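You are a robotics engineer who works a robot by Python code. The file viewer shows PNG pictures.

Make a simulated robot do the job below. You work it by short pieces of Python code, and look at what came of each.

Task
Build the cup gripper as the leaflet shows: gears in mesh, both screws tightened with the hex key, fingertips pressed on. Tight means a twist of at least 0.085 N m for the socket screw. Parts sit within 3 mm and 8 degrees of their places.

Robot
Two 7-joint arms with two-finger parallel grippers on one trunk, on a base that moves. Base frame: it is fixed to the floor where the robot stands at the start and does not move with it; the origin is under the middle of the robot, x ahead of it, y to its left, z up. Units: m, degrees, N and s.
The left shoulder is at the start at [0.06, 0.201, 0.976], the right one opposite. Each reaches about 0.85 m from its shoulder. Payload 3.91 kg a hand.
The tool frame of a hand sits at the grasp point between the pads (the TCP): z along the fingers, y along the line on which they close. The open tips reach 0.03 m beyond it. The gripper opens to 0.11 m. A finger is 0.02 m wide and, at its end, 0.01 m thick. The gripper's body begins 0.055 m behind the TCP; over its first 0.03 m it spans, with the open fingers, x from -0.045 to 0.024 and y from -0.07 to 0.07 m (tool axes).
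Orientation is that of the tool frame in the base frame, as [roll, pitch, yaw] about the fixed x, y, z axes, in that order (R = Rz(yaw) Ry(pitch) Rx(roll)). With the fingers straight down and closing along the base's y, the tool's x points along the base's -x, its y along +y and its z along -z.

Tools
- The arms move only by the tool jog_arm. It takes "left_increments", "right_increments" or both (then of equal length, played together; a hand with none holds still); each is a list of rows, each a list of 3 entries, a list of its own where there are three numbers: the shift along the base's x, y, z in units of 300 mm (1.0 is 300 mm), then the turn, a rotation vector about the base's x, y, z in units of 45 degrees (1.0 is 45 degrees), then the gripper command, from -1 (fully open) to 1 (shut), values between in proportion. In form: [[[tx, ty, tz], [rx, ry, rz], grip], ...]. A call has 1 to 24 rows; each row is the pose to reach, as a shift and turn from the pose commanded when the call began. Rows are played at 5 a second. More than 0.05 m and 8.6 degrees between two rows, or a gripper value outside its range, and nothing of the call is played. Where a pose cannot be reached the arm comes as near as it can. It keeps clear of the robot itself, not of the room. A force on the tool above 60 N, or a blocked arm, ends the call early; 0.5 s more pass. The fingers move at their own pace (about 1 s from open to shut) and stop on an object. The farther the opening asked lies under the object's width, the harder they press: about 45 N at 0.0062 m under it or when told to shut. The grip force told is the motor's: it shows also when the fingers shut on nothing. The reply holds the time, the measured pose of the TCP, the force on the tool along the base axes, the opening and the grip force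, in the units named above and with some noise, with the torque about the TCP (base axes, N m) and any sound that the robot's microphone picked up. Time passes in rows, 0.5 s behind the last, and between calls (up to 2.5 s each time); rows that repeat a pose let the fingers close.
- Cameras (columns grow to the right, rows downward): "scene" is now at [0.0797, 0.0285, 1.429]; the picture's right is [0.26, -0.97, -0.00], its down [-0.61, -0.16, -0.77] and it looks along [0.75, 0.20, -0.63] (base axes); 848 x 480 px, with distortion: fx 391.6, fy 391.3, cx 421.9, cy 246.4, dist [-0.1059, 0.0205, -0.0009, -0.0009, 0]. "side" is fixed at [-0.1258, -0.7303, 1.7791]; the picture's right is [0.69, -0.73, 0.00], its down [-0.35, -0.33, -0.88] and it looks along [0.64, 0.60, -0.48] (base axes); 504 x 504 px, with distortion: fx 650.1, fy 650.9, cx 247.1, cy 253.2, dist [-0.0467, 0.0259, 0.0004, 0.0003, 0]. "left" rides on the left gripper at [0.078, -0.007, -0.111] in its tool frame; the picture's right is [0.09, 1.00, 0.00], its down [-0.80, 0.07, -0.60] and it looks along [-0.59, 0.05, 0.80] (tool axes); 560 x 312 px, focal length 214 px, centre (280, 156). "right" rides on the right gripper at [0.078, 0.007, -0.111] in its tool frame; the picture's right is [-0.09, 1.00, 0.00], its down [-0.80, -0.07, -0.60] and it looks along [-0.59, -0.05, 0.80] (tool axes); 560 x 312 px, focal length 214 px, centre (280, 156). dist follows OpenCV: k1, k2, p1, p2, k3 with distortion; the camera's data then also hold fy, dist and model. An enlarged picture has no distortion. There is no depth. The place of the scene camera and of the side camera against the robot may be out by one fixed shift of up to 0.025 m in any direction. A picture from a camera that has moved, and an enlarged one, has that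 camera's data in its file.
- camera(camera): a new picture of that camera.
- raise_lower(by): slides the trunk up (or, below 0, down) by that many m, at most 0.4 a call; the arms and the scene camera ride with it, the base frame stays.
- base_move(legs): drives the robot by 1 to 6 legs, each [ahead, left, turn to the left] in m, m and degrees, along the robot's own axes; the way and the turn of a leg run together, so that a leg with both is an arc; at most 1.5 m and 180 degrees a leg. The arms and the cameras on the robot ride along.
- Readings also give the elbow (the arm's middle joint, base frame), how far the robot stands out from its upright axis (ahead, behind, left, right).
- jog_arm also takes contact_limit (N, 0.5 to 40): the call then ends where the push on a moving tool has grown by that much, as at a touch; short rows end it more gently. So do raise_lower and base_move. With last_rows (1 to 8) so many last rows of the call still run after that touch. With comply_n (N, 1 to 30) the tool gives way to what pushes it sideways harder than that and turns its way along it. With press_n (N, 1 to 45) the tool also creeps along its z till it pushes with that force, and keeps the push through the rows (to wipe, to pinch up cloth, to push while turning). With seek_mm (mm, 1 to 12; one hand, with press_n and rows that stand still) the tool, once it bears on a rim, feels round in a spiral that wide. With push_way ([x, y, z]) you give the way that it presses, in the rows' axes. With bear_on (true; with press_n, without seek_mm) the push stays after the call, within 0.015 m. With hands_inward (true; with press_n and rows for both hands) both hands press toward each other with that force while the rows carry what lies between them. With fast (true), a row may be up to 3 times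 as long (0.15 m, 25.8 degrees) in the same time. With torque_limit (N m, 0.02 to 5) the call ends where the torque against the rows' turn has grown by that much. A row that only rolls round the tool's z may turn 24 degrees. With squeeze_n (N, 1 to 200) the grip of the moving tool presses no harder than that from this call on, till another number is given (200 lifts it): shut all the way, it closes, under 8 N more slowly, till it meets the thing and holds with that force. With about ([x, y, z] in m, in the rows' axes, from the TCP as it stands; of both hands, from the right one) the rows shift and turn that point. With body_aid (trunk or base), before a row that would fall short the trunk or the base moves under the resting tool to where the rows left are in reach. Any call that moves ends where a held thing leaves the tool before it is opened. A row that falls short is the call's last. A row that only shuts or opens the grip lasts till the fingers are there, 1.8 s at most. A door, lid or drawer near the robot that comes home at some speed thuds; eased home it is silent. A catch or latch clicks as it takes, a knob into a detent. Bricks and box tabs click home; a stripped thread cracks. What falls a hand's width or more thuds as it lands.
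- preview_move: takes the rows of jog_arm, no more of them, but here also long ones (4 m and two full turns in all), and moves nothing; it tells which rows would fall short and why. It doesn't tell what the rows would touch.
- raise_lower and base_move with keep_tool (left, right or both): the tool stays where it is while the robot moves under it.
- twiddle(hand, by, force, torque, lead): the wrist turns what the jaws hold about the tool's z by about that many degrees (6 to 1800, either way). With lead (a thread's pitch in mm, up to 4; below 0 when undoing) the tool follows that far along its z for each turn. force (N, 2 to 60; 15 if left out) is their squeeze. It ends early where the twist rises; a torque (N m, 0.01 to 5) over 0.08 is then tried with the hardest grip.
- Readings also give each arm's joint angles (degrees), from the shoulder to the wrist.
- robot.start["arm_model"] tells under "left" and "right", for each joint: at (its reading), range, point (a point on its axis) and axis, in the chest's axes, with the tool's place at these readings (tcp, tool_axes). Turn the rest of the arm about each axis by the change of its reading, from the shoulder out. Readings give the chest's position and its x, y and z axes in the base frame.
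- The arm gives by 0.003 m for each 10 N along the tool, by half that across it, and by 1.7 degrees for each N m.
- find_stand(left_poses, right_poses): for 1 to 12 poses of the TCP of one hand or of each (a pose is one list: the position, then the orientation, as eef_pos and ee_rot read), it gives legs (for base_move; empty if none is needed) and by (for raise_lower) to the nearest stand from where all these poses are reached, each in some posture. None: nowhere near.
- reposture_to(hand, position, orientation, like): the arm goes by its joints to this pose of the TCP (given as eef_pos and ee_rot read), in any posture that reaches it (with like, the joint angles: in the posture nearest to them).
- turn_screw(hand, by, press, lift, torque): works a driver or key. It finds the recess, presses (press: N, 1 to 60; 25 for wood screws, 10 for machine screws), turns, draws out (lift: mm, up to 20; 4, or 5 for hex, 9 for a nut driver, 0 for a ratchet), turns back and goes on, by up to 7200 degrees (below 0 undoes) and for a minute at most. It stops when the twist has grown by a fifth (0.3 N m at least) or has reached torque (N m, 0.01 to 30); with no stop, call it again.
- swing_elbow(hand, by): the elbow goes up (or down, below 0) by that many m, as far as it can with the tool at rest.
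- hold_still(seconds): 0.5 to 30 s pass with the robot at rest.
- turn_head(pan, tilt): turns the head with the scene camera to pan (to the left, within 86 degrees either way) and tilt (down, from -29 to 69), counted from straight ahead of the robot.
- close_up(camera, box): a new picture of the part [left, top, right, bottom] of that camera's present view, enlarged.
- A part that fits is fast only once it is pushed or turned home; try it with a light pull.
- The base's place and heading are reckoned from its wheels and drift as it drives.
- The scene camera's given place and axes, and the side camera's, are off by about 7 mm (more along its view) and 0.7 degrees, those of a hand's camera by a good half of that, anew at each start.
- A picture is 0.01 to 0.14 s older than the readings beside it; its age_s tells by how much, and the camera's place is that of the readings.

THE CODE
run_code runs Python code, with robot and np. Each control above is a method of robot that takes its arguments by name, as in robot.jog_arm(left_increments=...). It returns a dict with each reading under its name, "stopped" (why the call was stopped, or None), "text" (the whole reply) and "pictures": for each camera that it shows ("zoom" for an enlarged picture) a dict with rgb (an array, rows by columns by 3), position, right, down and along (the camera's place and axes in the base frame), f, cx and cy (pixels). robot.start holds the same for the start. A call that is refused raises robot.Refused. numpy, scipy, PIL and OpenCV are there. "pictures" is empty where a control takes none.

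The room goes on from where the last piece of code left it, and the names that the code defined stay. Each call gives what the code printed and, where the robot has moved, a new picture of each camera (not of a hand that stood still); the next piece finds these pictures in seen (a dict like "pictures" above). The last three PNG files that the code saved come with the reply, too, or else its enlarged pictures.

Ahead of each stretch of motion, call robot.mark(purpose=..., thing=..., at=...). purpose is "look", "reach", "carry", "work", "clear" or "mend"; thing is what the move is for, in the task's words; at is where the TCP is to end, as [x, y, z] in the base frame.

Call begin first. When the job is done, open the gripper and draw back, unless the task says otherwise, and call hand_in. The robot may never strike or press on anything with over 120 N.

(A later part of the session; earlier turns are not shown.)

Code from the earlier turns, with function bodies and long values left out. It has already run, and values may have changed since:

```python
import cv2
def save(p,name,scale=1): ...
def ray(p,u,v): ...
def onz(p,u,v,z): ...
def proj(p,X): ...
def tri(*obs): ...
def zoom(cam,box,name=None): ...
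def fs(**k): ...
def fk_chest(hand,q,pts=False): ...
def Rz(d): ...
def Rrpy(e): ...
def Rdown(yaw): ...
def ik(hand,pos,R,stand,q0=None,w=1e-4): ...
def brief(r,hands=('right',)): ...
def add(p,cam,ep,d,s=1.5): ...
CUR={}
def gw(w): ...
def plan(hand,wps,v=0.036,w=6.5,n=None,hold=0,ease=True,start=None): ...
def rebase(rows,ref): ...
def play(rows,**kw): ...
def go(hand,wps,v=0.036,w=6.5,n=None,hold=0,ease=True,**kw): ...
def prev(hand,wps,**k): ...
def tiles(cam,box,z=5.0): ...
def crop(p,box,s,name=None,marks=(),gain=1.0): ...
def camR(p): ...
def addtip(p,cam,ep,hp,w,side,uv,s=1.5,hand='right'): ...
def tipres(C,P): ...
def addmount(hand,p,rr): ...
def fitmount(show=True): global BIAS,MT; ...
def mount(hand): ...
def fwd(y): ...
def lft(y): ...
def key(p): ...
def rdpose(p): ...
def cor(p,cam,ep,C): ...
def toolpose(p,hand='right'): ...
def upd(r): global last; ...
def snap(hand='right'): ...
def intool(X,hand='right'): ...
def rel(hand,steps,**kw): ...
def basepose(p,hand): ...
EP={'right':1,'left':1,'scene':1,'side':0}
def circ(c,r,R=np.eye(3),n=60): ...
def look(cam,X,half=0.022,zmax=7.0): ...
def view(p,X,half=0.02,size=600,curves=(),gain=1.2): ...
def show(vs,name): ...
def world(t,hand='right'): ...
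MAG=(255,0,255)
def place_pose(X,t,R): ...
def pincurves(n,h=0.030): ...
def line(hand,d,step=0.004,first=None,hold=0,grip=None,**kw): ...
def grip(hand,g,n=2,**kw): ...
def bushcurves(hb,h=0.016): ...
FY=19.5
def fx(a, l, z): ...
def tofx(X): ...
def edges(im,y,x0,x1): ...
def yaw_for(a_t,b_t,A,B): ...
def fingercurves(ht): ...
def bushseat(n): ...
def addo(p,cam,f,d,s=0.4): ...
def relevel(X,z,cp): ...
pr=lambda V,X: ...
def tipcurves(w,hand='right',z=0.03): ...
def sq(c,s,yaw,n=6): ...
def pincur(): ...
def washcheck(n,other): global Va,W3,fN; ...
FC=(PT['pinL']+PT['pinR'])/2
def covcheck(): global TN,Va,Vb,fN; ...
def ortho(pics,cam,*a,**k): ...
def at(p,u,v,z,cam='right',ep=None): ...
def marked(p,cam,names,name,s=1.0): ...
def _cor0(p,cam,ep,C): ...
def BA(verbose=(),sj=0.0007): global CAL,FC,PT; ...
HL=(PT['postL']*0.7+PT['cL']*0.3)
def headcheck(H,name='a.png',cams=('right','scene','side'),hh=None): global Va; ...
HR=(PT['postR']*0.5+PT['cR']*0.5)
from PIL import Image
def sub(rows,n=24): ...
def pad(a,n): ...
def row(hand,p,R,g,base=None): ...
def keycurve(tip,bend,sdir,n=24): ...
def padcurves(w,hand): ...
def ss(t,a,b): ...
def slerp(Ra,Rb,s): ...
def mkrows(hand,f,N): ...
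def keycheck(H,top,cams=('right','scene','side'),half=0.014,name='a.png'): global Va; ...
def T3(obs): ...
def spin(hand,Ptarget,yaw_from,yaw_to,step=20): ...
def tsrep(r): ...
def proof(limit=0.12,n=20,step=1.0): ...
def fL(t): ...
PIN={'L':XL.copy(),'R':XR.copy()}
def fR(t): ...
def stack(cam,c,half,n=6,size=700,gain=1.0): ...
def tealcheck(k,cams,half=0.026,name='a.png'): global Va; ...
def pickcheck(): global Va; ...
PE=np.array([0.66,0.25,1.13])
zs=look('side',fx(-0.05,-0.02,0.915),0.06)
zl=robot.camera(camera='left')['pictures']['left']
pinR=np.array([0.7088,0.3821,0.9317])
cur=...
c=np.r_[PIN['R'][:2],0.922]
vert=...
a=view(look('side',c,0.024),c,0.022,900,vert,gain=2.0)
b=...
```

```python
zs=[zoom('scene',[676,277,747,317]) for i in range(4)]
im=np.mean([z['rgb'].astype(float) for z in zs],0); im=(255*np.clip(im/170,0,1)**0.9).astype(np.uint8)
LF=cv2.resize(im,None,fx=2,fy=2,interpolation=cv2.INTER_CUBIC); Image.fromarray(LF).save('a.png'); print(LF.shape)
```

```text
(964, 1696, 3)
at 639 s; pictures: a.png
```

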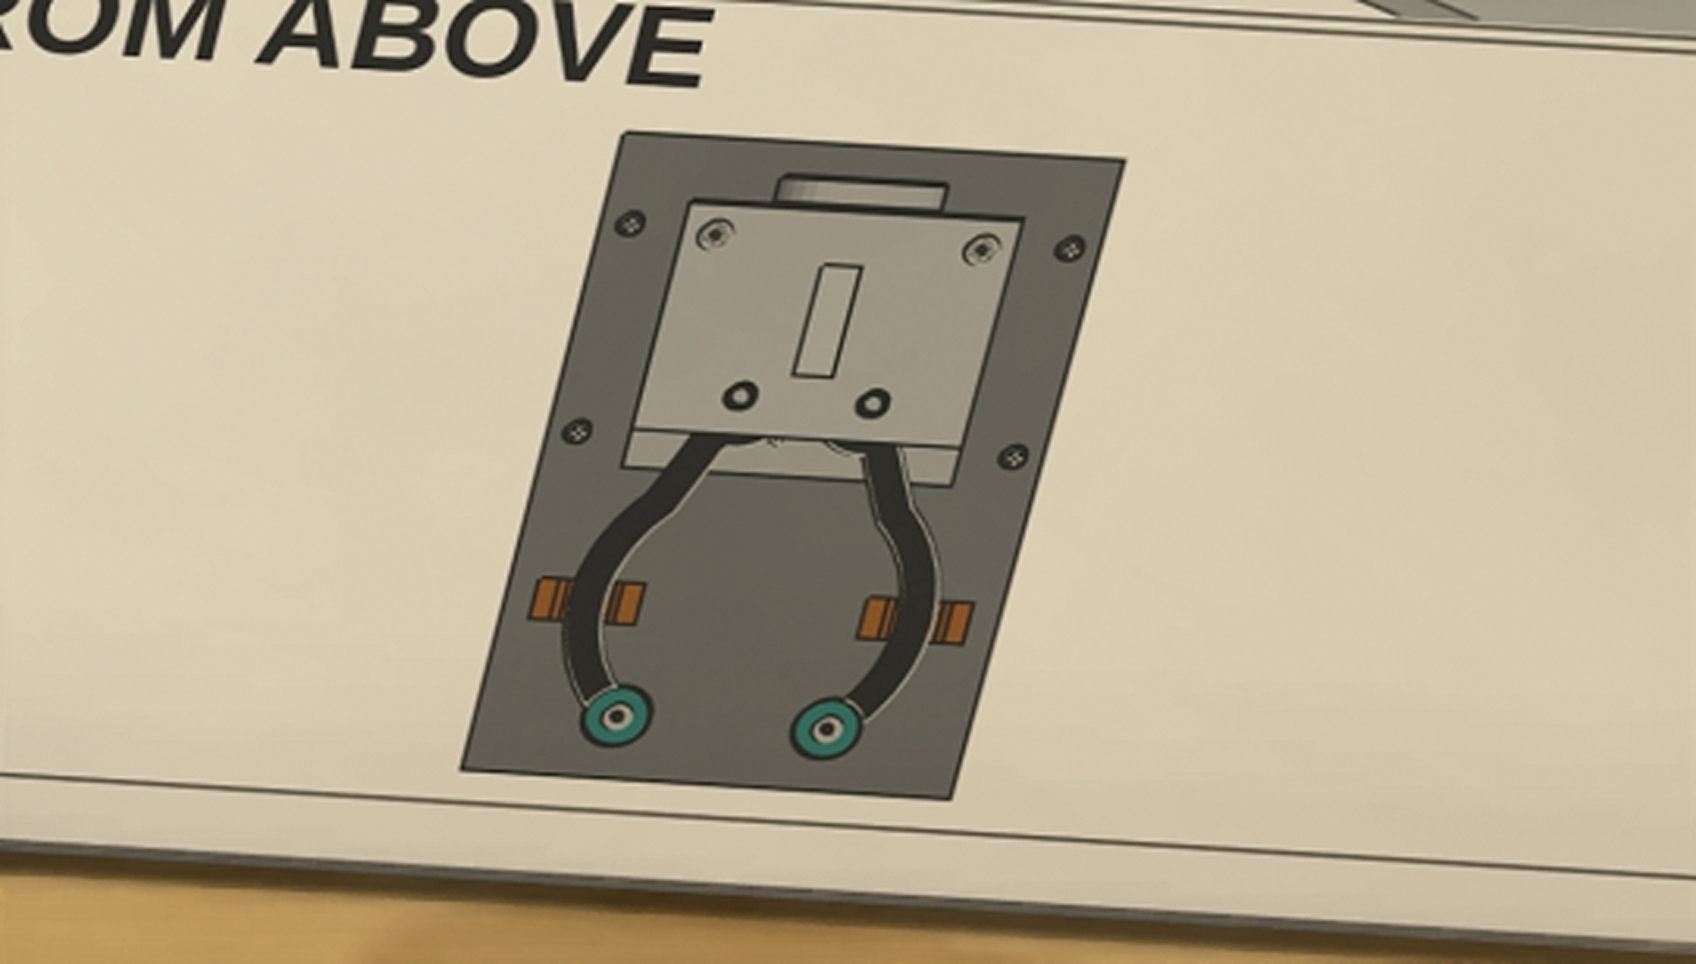

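```python
Hm_=cv2.getPerspectiveTransform(np.float32([(624,132),(1126,160),(951,799),(461,769)]),np.float32([(0,0),(1,0),(1,1),(0,1)]))
pts=dict(pL=(741,396),pR=(873,404),sL=(715,234),sR=(981,249),tL=(617,716),tR=(827,729),cL=(587,600),cR=(915,620))
U={k:cv2.perspectiveTransform(np.float32([[v]]),Hm_)[0,0] for k,v in pts.items()}
o=(U['pL']+U['pR'])/2; sx=0.080/(U['sR'][0]-U['sL'][0]); 
aS=np.mean([(H[:2]-FC[:2])@fwd(FY)[:2] for H in(HL,HR)]); sy=aS/(o[1]-(U['sL'][1]+U['sR'][1])/2); print('screw a',aS,'sep',np.linalg.norm((HL-HR)[:2]))
for k,u in U.items(): print(k,'a %.1f l %.1f'%(-1000*(u[1]-o[1])*sy,-1000*(u[0]-o[0])*sx))
TP={}
for k,cams in(('L',('right','scene','left')),('R',('right','scene','side'))):
    c=np.r_[PIN[k][:2],0.932]; TP[k]=[view(look(cam,c,0.025),c,0.022,600,[(np.r_[PIN[k][:2],0.941],MAG)],gain=1.9) for cam in cams]
Image.fromarray(np.vstack([np.hstack([v['draw'] for v in TP[k]]) for k in 'LR'])).save('a.png')
```

```text
screw a 0.052800669304019596 sep 0.07991673287956585
pL a 0.1 l 20.0
pR a -0.1 l -20.0
sL a 52.8 l 40.3
sR a 52.8 l -39.7
tL a -109.3 l 32.1
tR a -109.4 l -32.3
cL a -70.8 l 50.2
cR a -71.0 l -49.9
at 639 s; pictures: a.png
```

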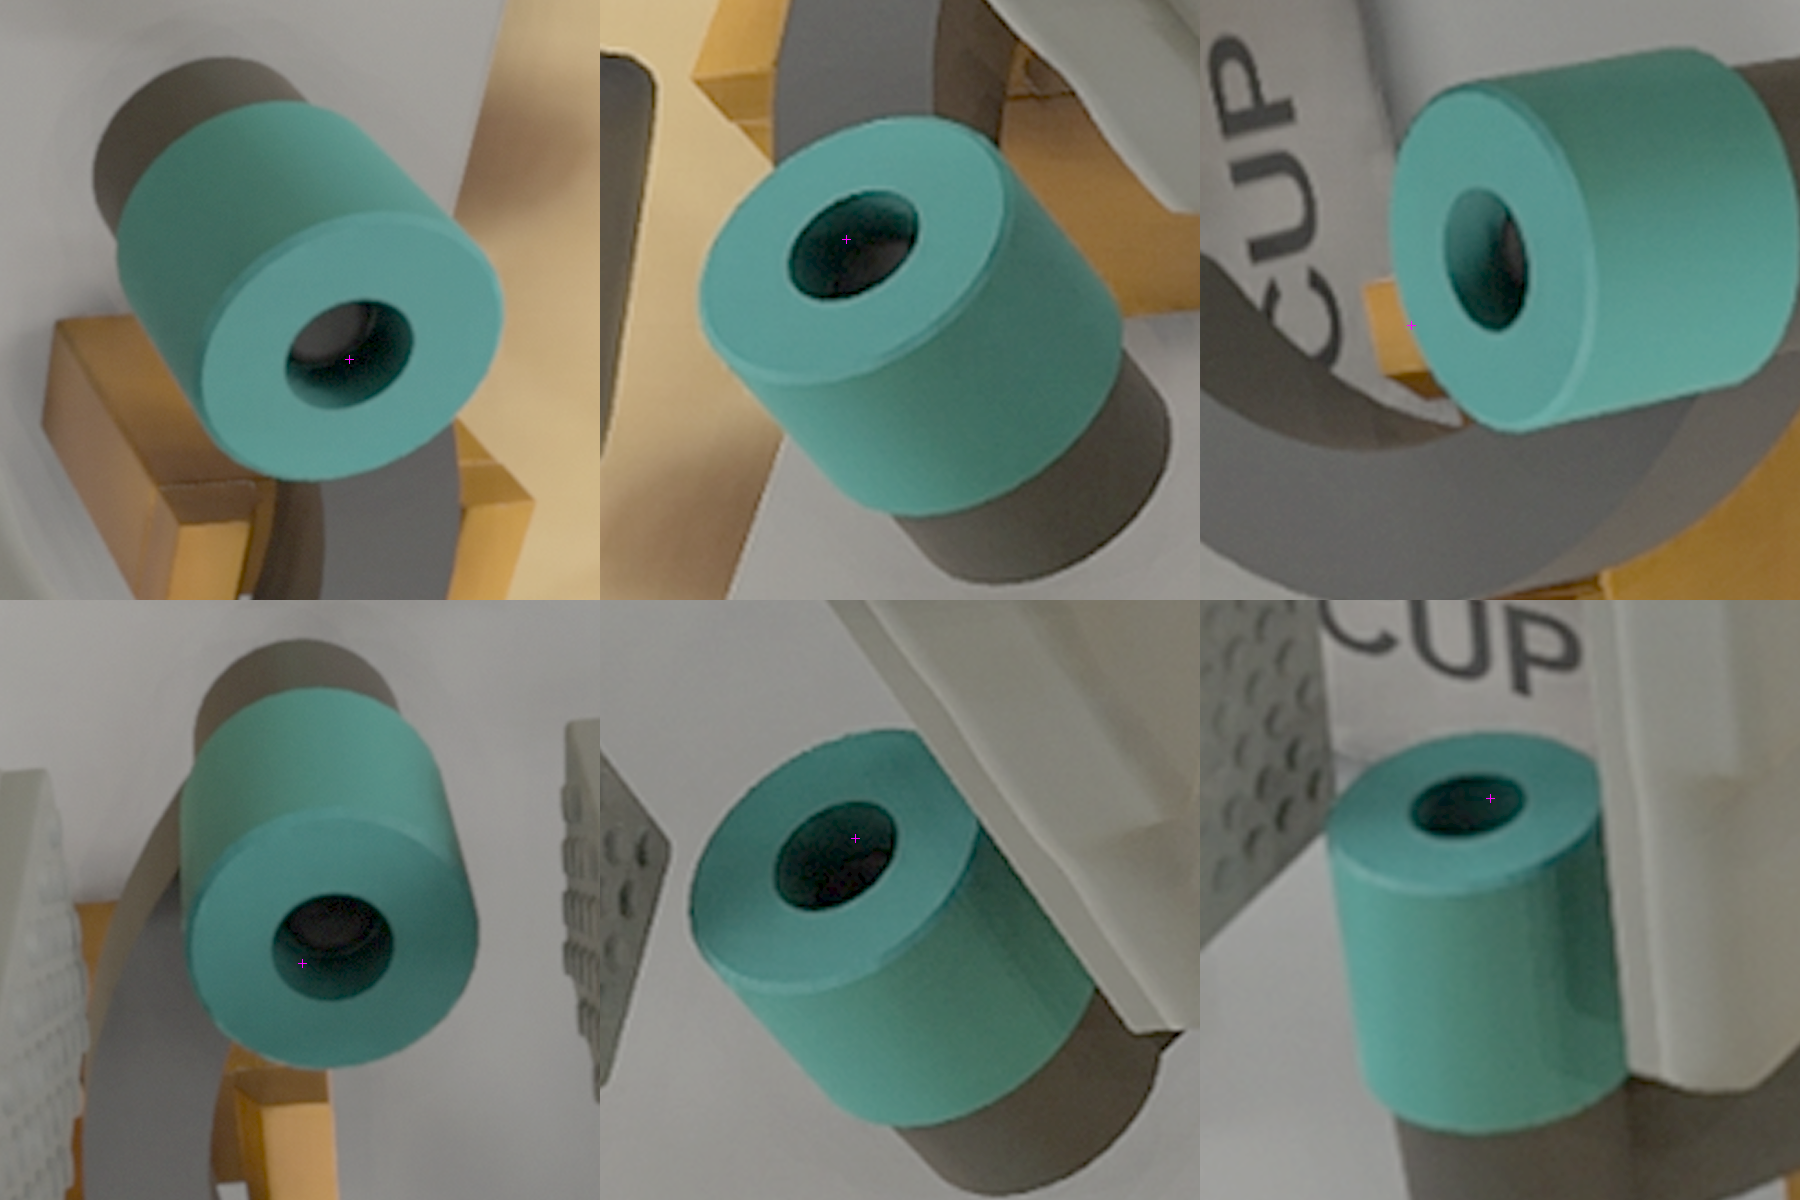

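```python
Q=[cor(v,c,EP[c],CAL) for v,c in zip(TP['L'],('right','scene','left'))]
TL,e=tri((Q[0],350,354),(Q[1],253,245)); print(TL,e)
Q=[cor(v,c,EP[c],CAL) for v,c in zip(TP['R'],('right','scene','side'))]
TR,e=tri((Q[0],333,347),(Q[1],236,256),(Q[2],267,206)); print(TR,e)
for T in(TL,TR): print('a,l',1000*(T-np.r_[FC[:2],0])@fwd(FY),1000*(T-np.r_[FC[:2],0])@lft(FY))
vs=[]
for T,cams in((TL,('right','scene')),(TR,('right','scene'))):
    for cam in cams:
        cur=[circ(T-[0,0,0.0006],0.0106,n=40),circ(T-[0,0,0.0208],0.0106,n=40),(circ(T-[0,0,0.0328],0.0089,n=40),MAG)]
        c=T-[0,0,0.016]; vs.append(view(look(cam,c,0.027),c,0.024,700,cur,gain=2.0))
Image.fromarray(np.vstack([np.hstack([v['draw'] for v in vs[:2]]),np.hstack([v['draw'] for v in vs[2:]])])).save('a.png')
```

```text
[0.5879 0.3972 0.9346] [0.0, 0.0]
[0.608  0.3332 0.9396] [0.0002, 0.0003, 0.0002]
a,l -109.01571769895247 34.55390573362105
a,l -111.47649215404232 -32.37509118138885
at 639 s; pictures: a.png
```

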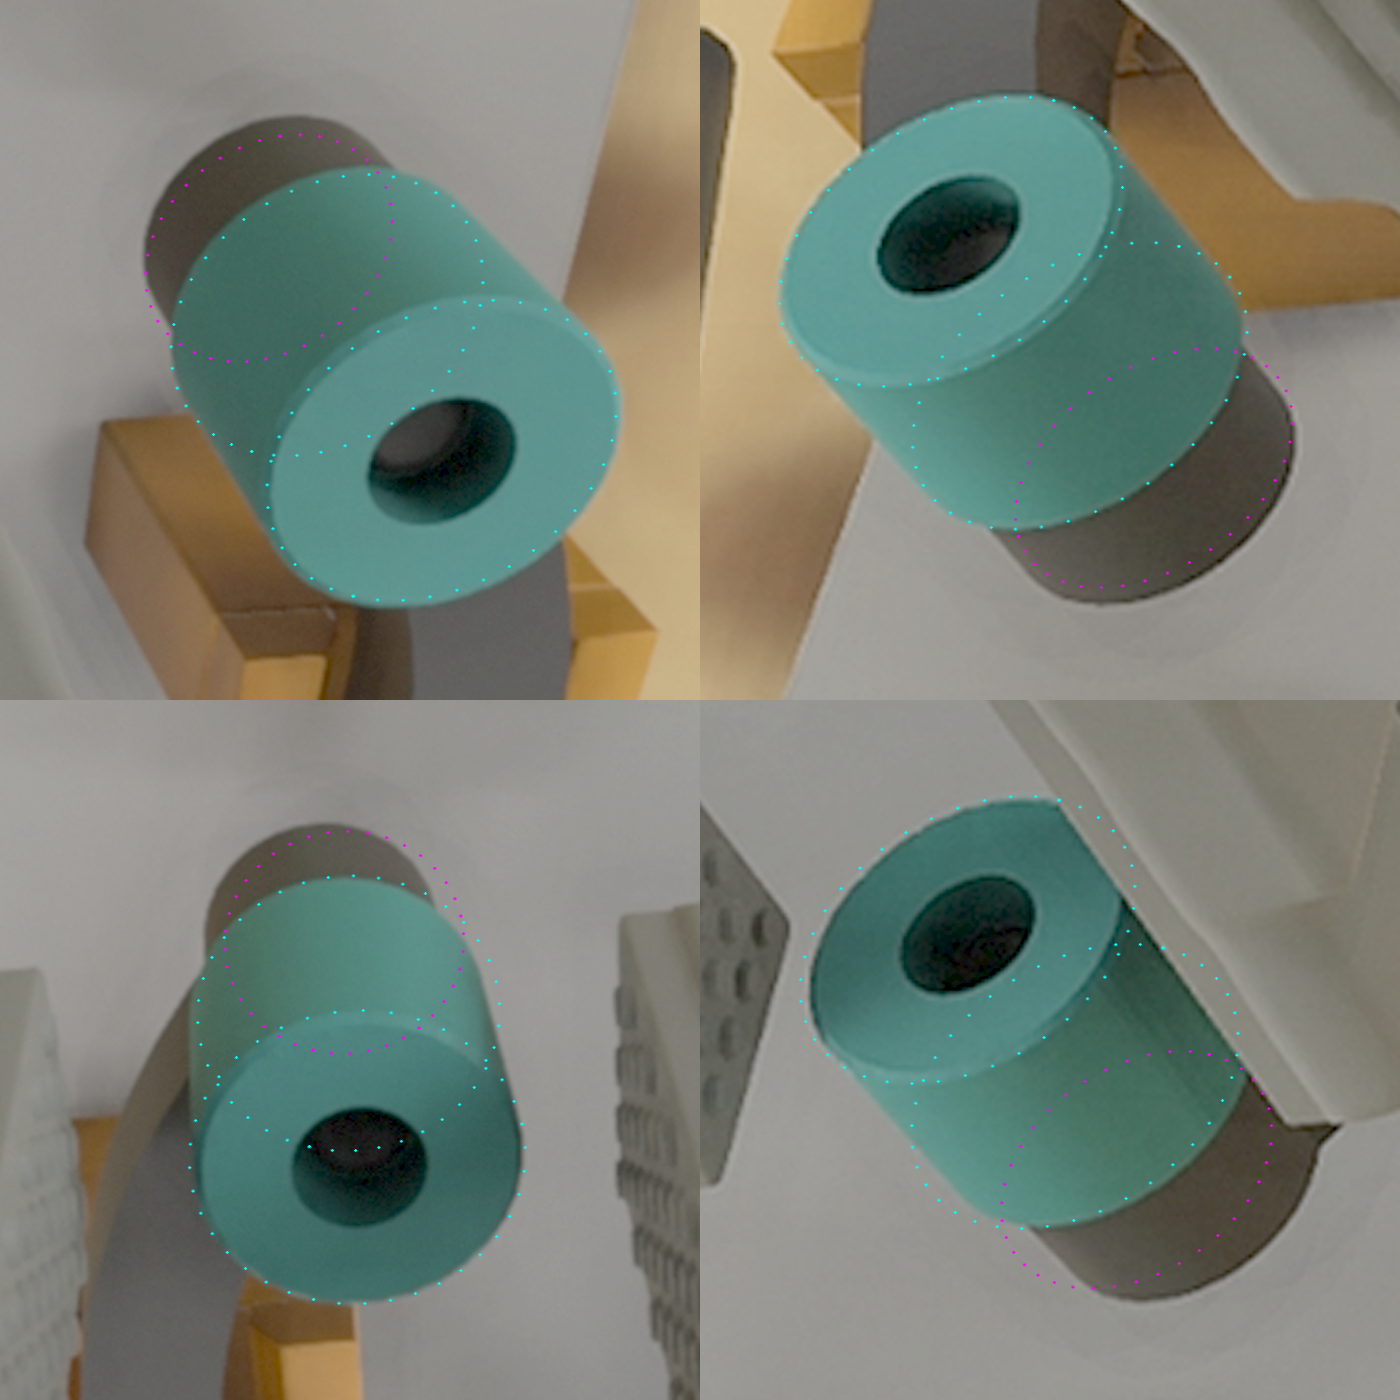

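```python
p0=CUR['right'][0]; PE=np.array([0.64,0.19,1.16])
wps=[(p0+[0,0,0.05],None,gw(0.05)),(PE,Rdown(15),-1.0)]
rR=plan('right',wps); pv=robot.preview_move(right_increments=sub(rR))['text']; print(len(rR),pv)
if pv.startswith('every'):
    robot.mark(purpose='clear',thing='cup gripper',at=PE.tolist())
    r=play({'right':rR}); brief(r,('right','left'))
    pR=snap('right')
    def big(z,g=0.65,f=2): return cv2.resize((255*(z['rgb']/255.)**g).astype(np.uint8),None,fx=f,fy=f,interpolation=cv2.INTER_CUBIC)
    Image.fromarray(big(look('scene',fx(-0.03,0,0.92),0.095))).save('a.png')
    Image.fromarray(big(look('side',fx(-0.03,0,0.92),0.095))).save('b.png')
    Image.fromarray(big(look('right',fx(-0.03,0,0.92),0.095),f=3)).save('c.png')
```

```text
10 every row is in reach
  >> right joints allow a turn about the tool's z of: [100.0, -240.0]
t=640.9 stopped=None
 right pos [0.6412 0.19   1.161 ] rot [179.8, -0.1, -164.9] F [-0.3, -1.1, 1.1] M [-0.05, 0.03, -0.03] w 0.1081 gf 0.1
   q [-16.1, -5.3, -13.2, 100.6, -21.2, 85.8, 65.5]
 left pos [0.3284 0.3601 1.1611] rot [-139.3, 10.4, -81.1] F [-0.3, 0.3, -0.2] M [0.03, -0.01, -0.02] w 0.1090 gf 0.1
   q [46.4, 27.6, 89.8, 108.5, -40.3, 47.9, 73.1]
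tool [0.6414 0.1894 1.1605] [ 179.89    0.01 -164.96] off mm [ 0.2 -0.6 -0.5]
at 641 s; pictures: scene, right, side, a.png, b.png, c.png
```

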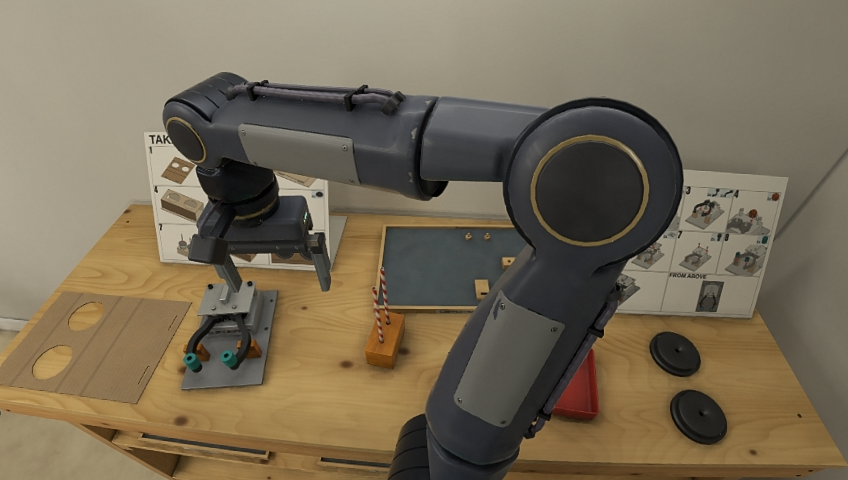

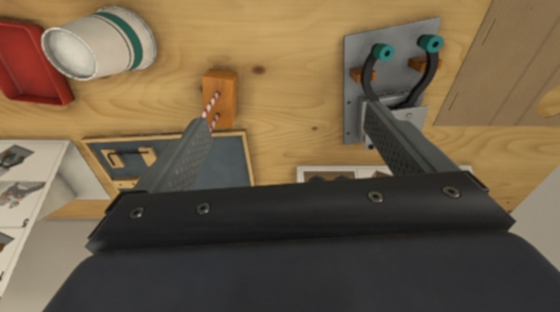

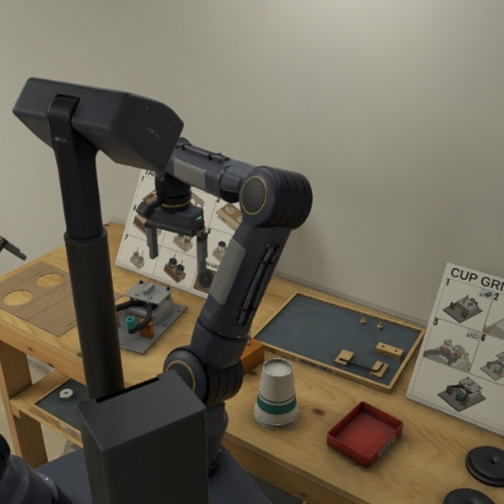

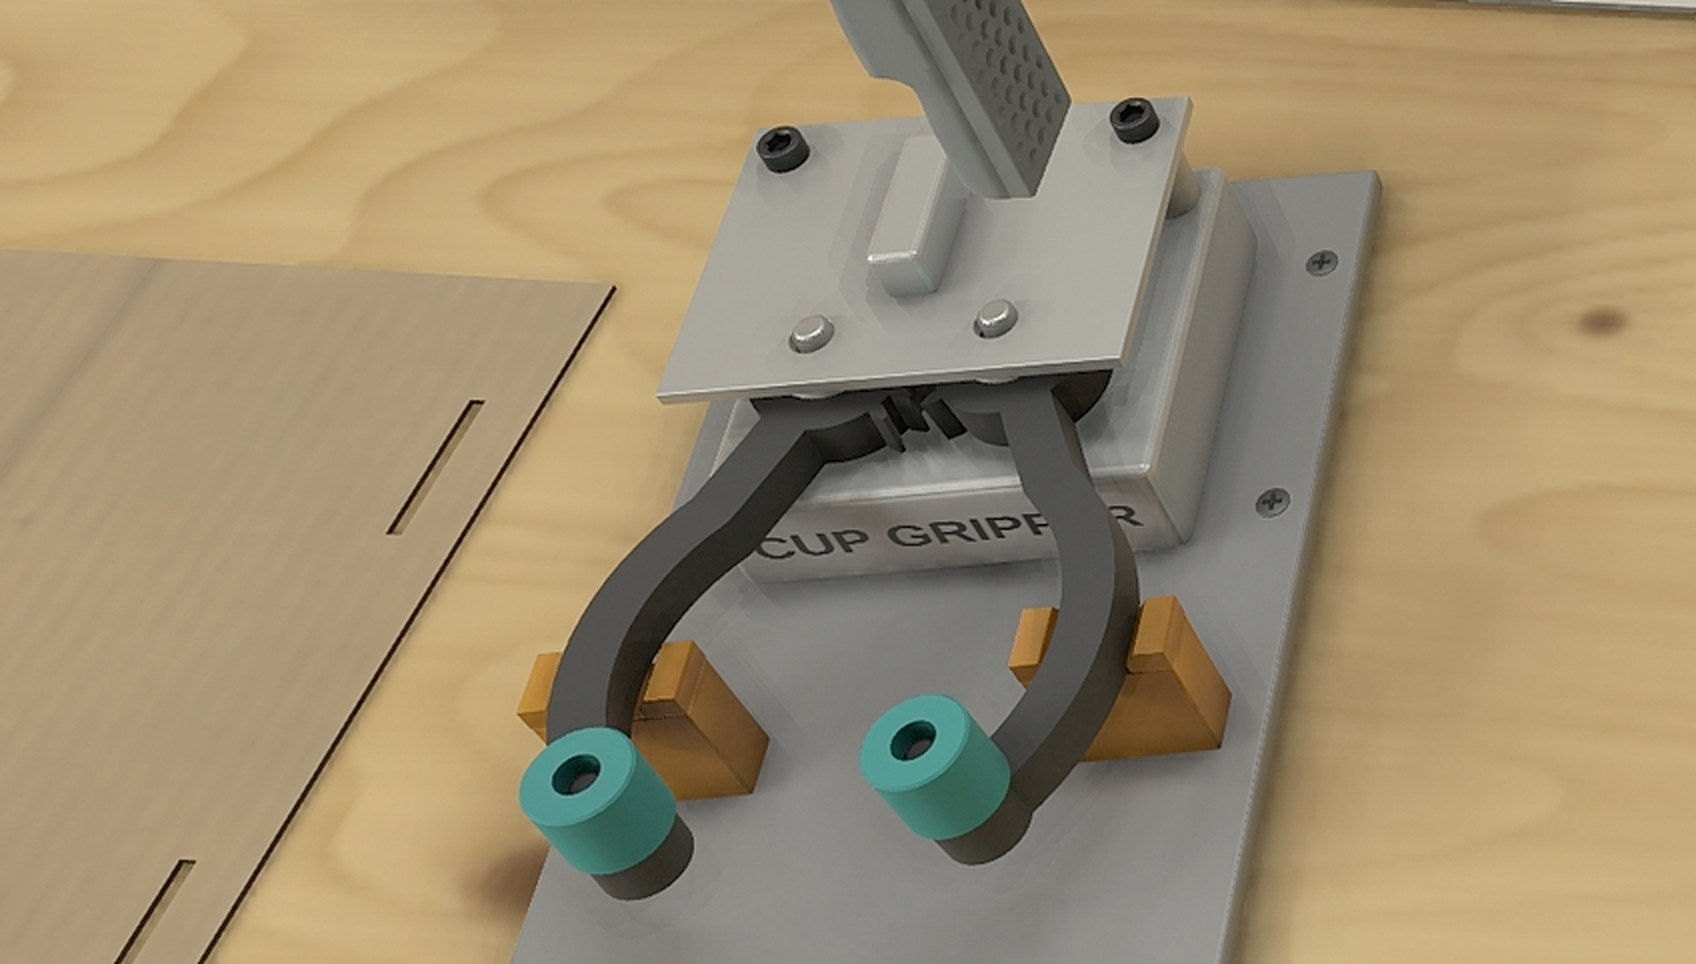

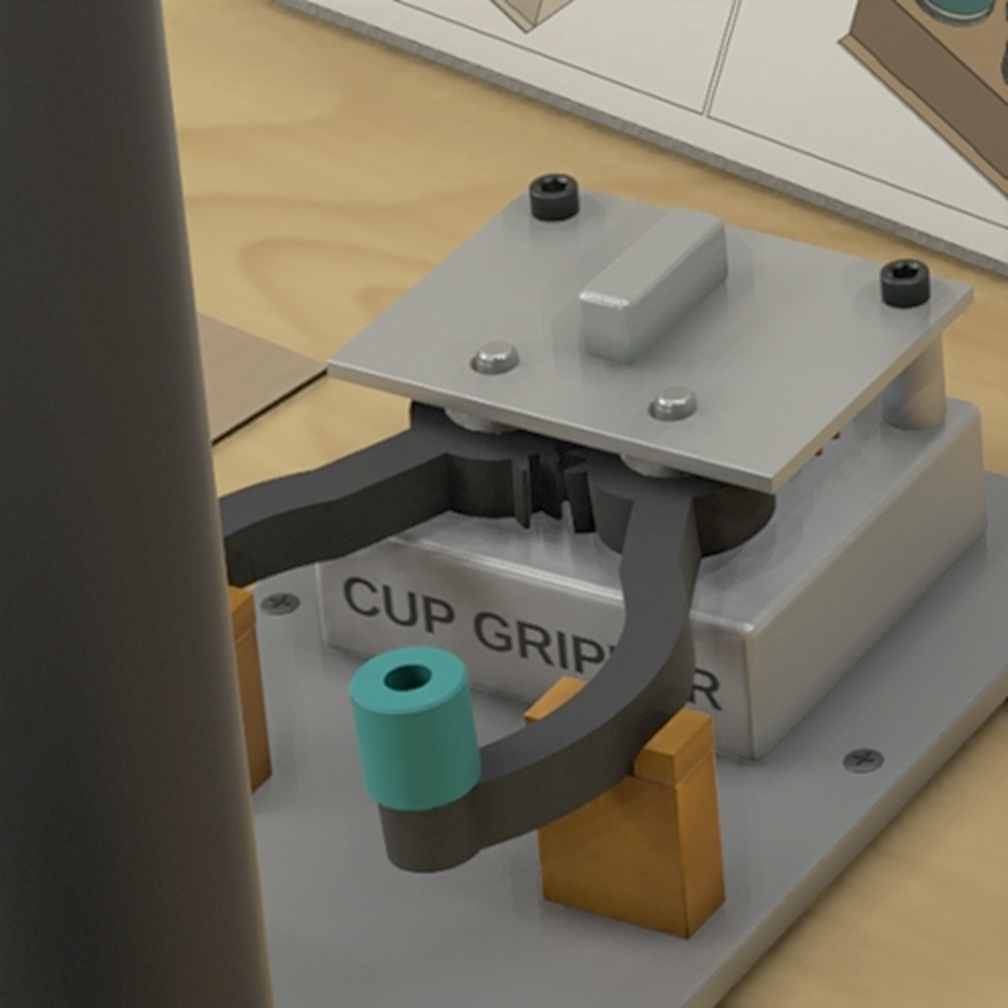

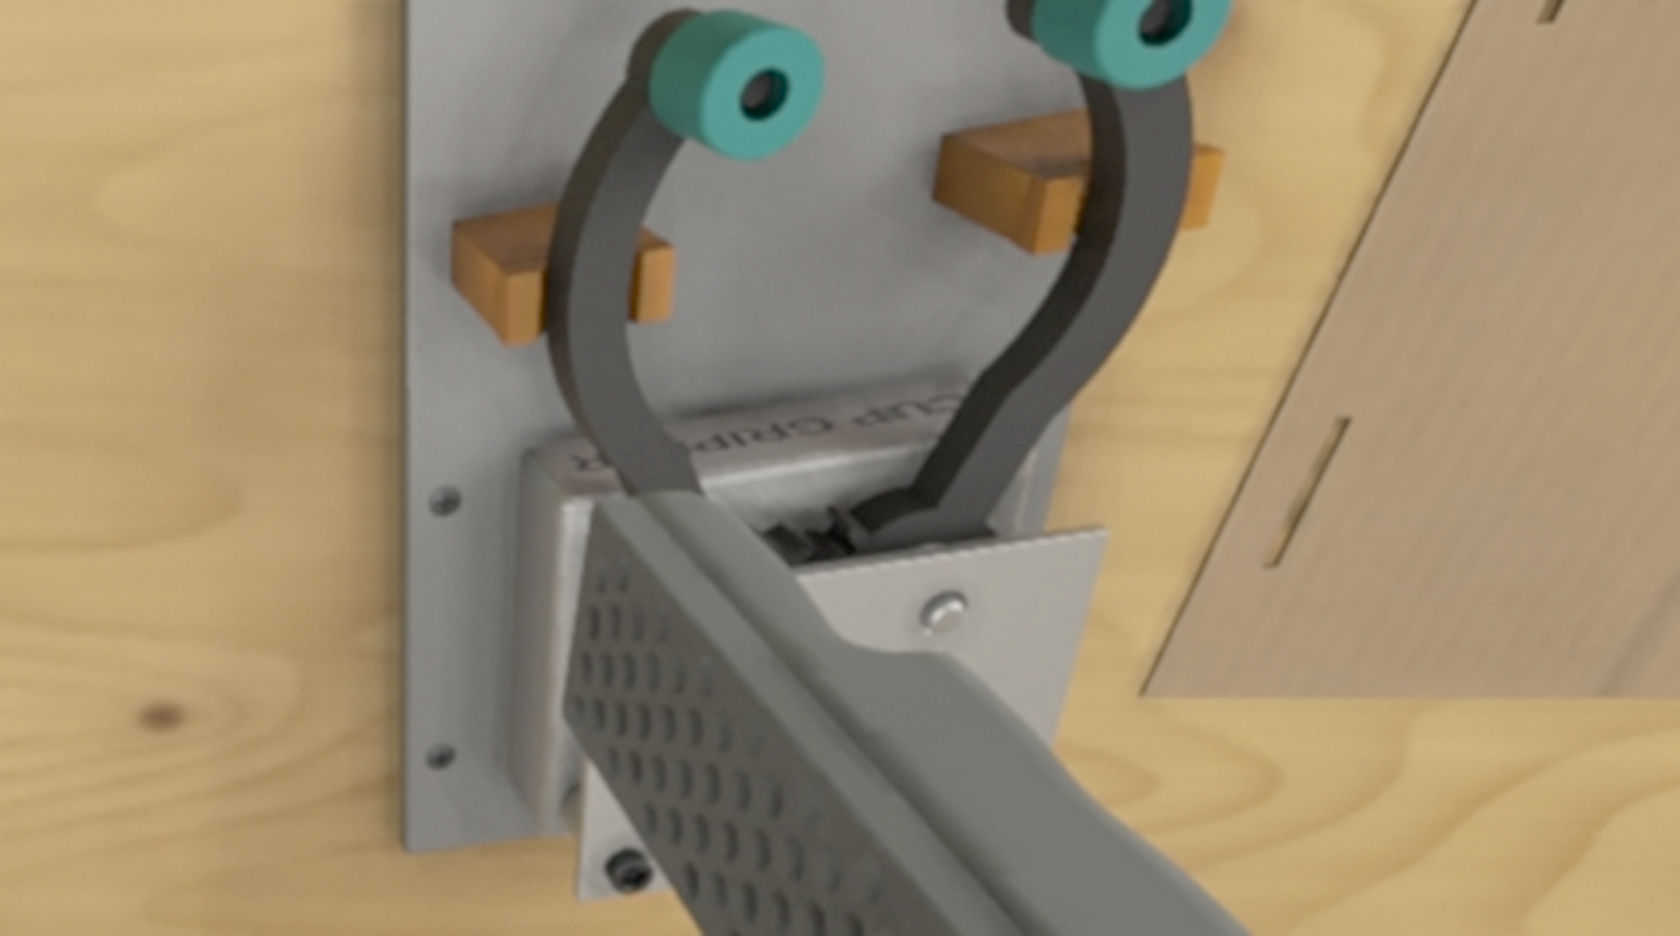

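```python
c=fx(-0.008,0,0.912)
a=stack('side',c,0.022,n=4,size=700,gain=2.0); b=stack('scene',c,0.022,n=4,size=700,gain=2.0)
k=np.array([0.90,-0.11,0.88]); d=view(look('side',k,0.08),k,0.08,700,[],gain=1.3)
show([a,b,d],'a.png')
s0=robot.start['pictures']['side']['rgb']; s1=robot.camera(camera='side')['pictures']['side']['rgb']
Image.fromarray(np.hstack([s0,s1])).resize((1764,882),Image.LANCZOS).save('b.png')
```

```text
at 641 s; pictures: b.png
```

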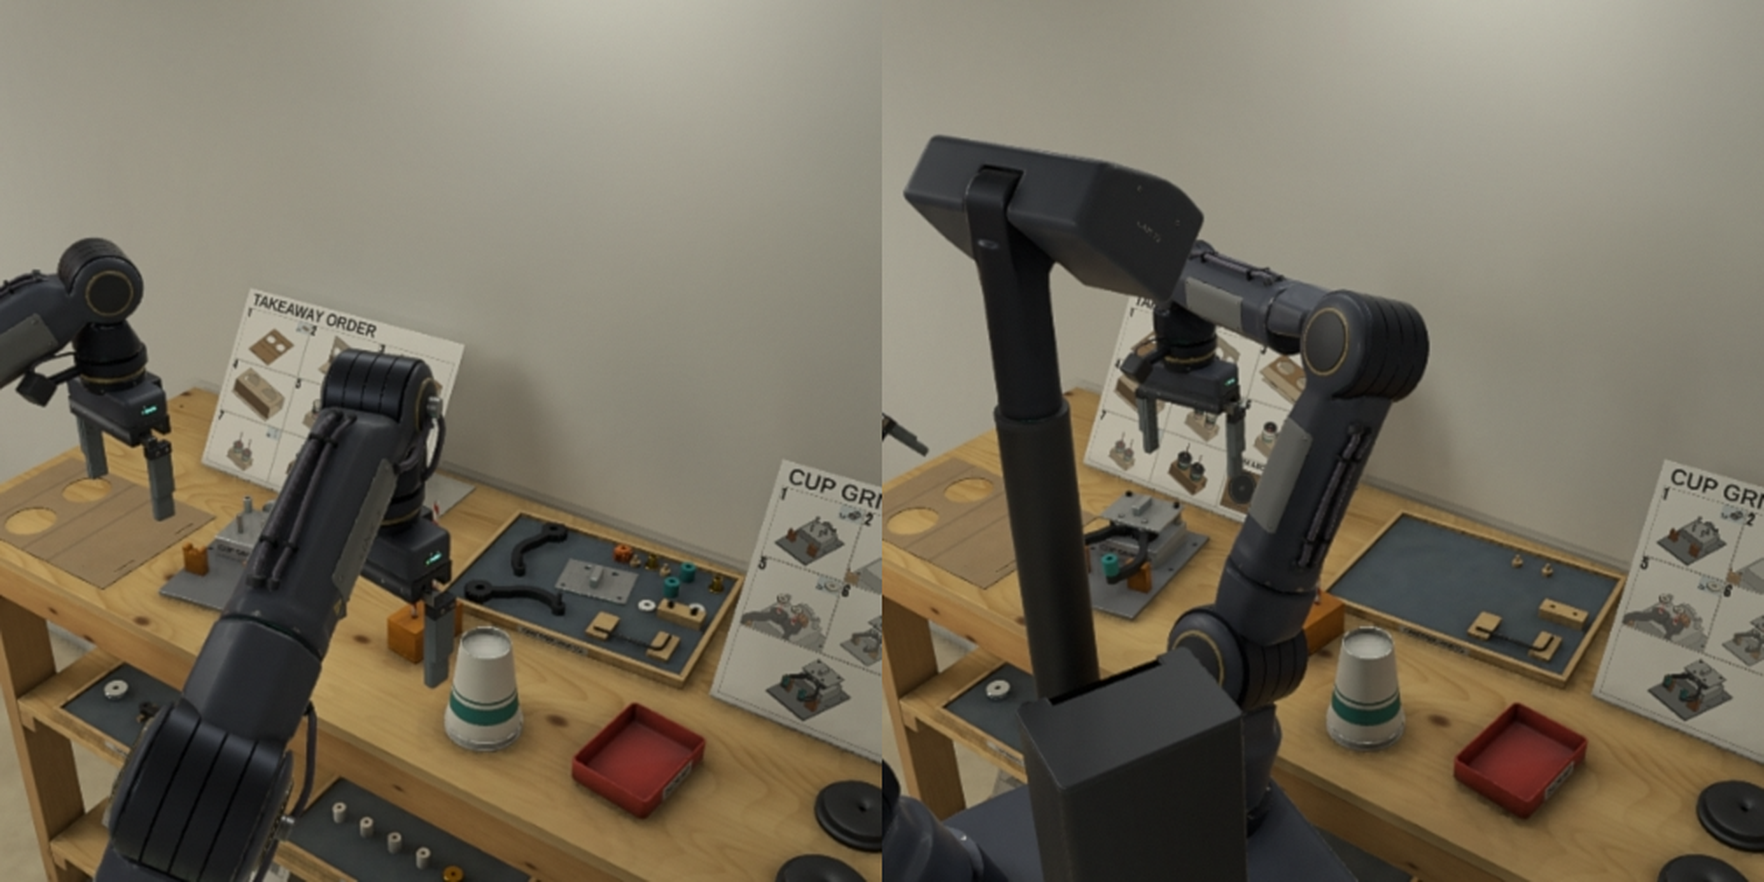

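```python
show([a,b,d],'mesh.png')
```

```text
at 641 s; pictures: none, as the robot has not moved
```

```python
print([v['draw'].shape for v in (a,b,d)])
c=fx(-0.008,0,0.912)
v1=view(look('side',c,0.024),c,0.022,640,[],gain=2.4); v2=view(look('scene',c,0.024),c,0.022,640,[],gain=2.4); v3=view(look('side',k,0.08),k,0.075,640,[],gain=1.4)
Image.fromarray(np.hstack([v1['draw'],v2['draw'],v3['draw']])).save('c.png')
```

```text
[(700, 700, 3), (700, 700, 3), (700, 700, 3)]
at 641 s; pictures: c.png
```

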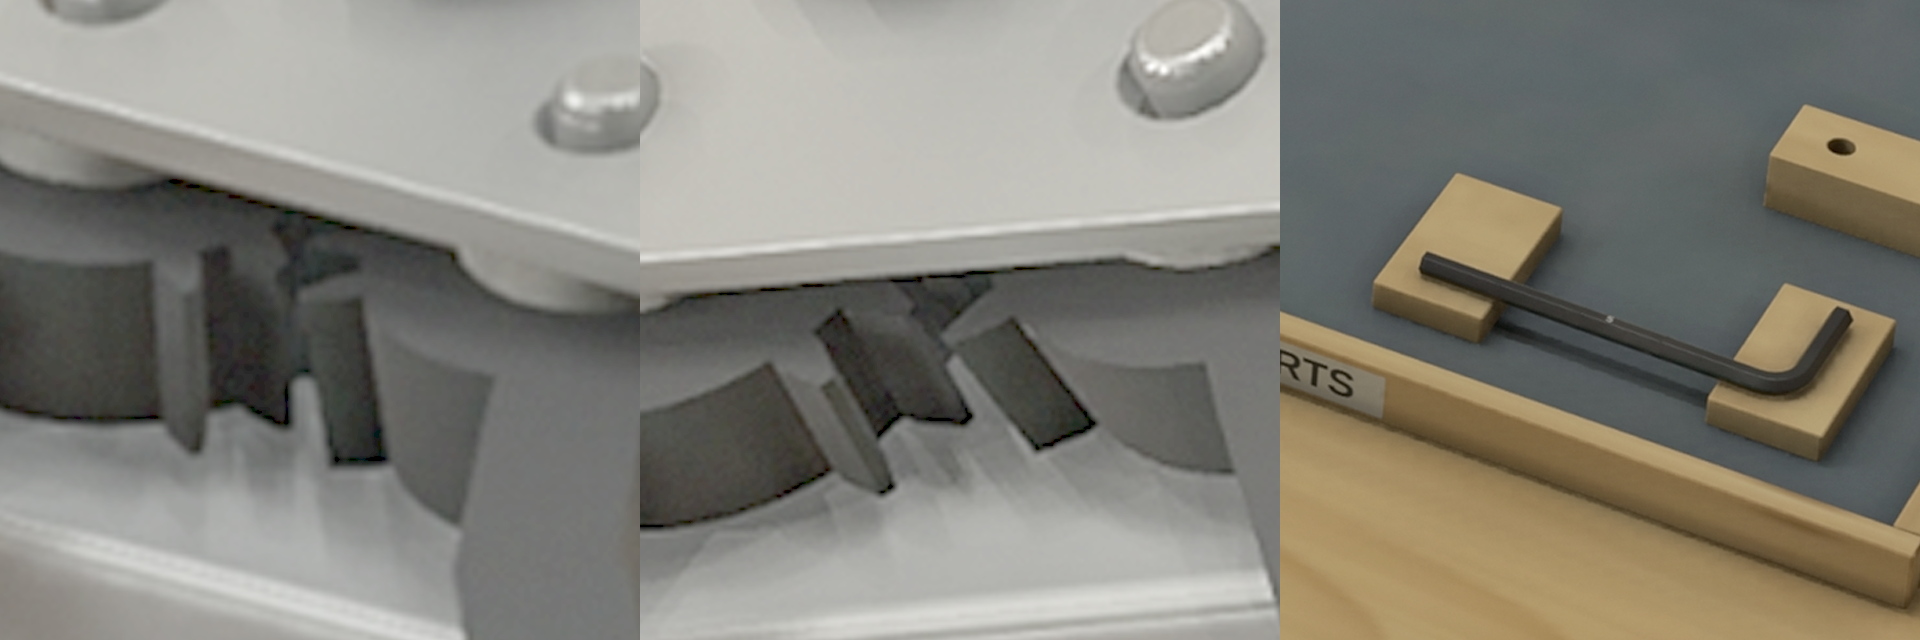

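Request:
hand_in()

```text
Handed in.
```

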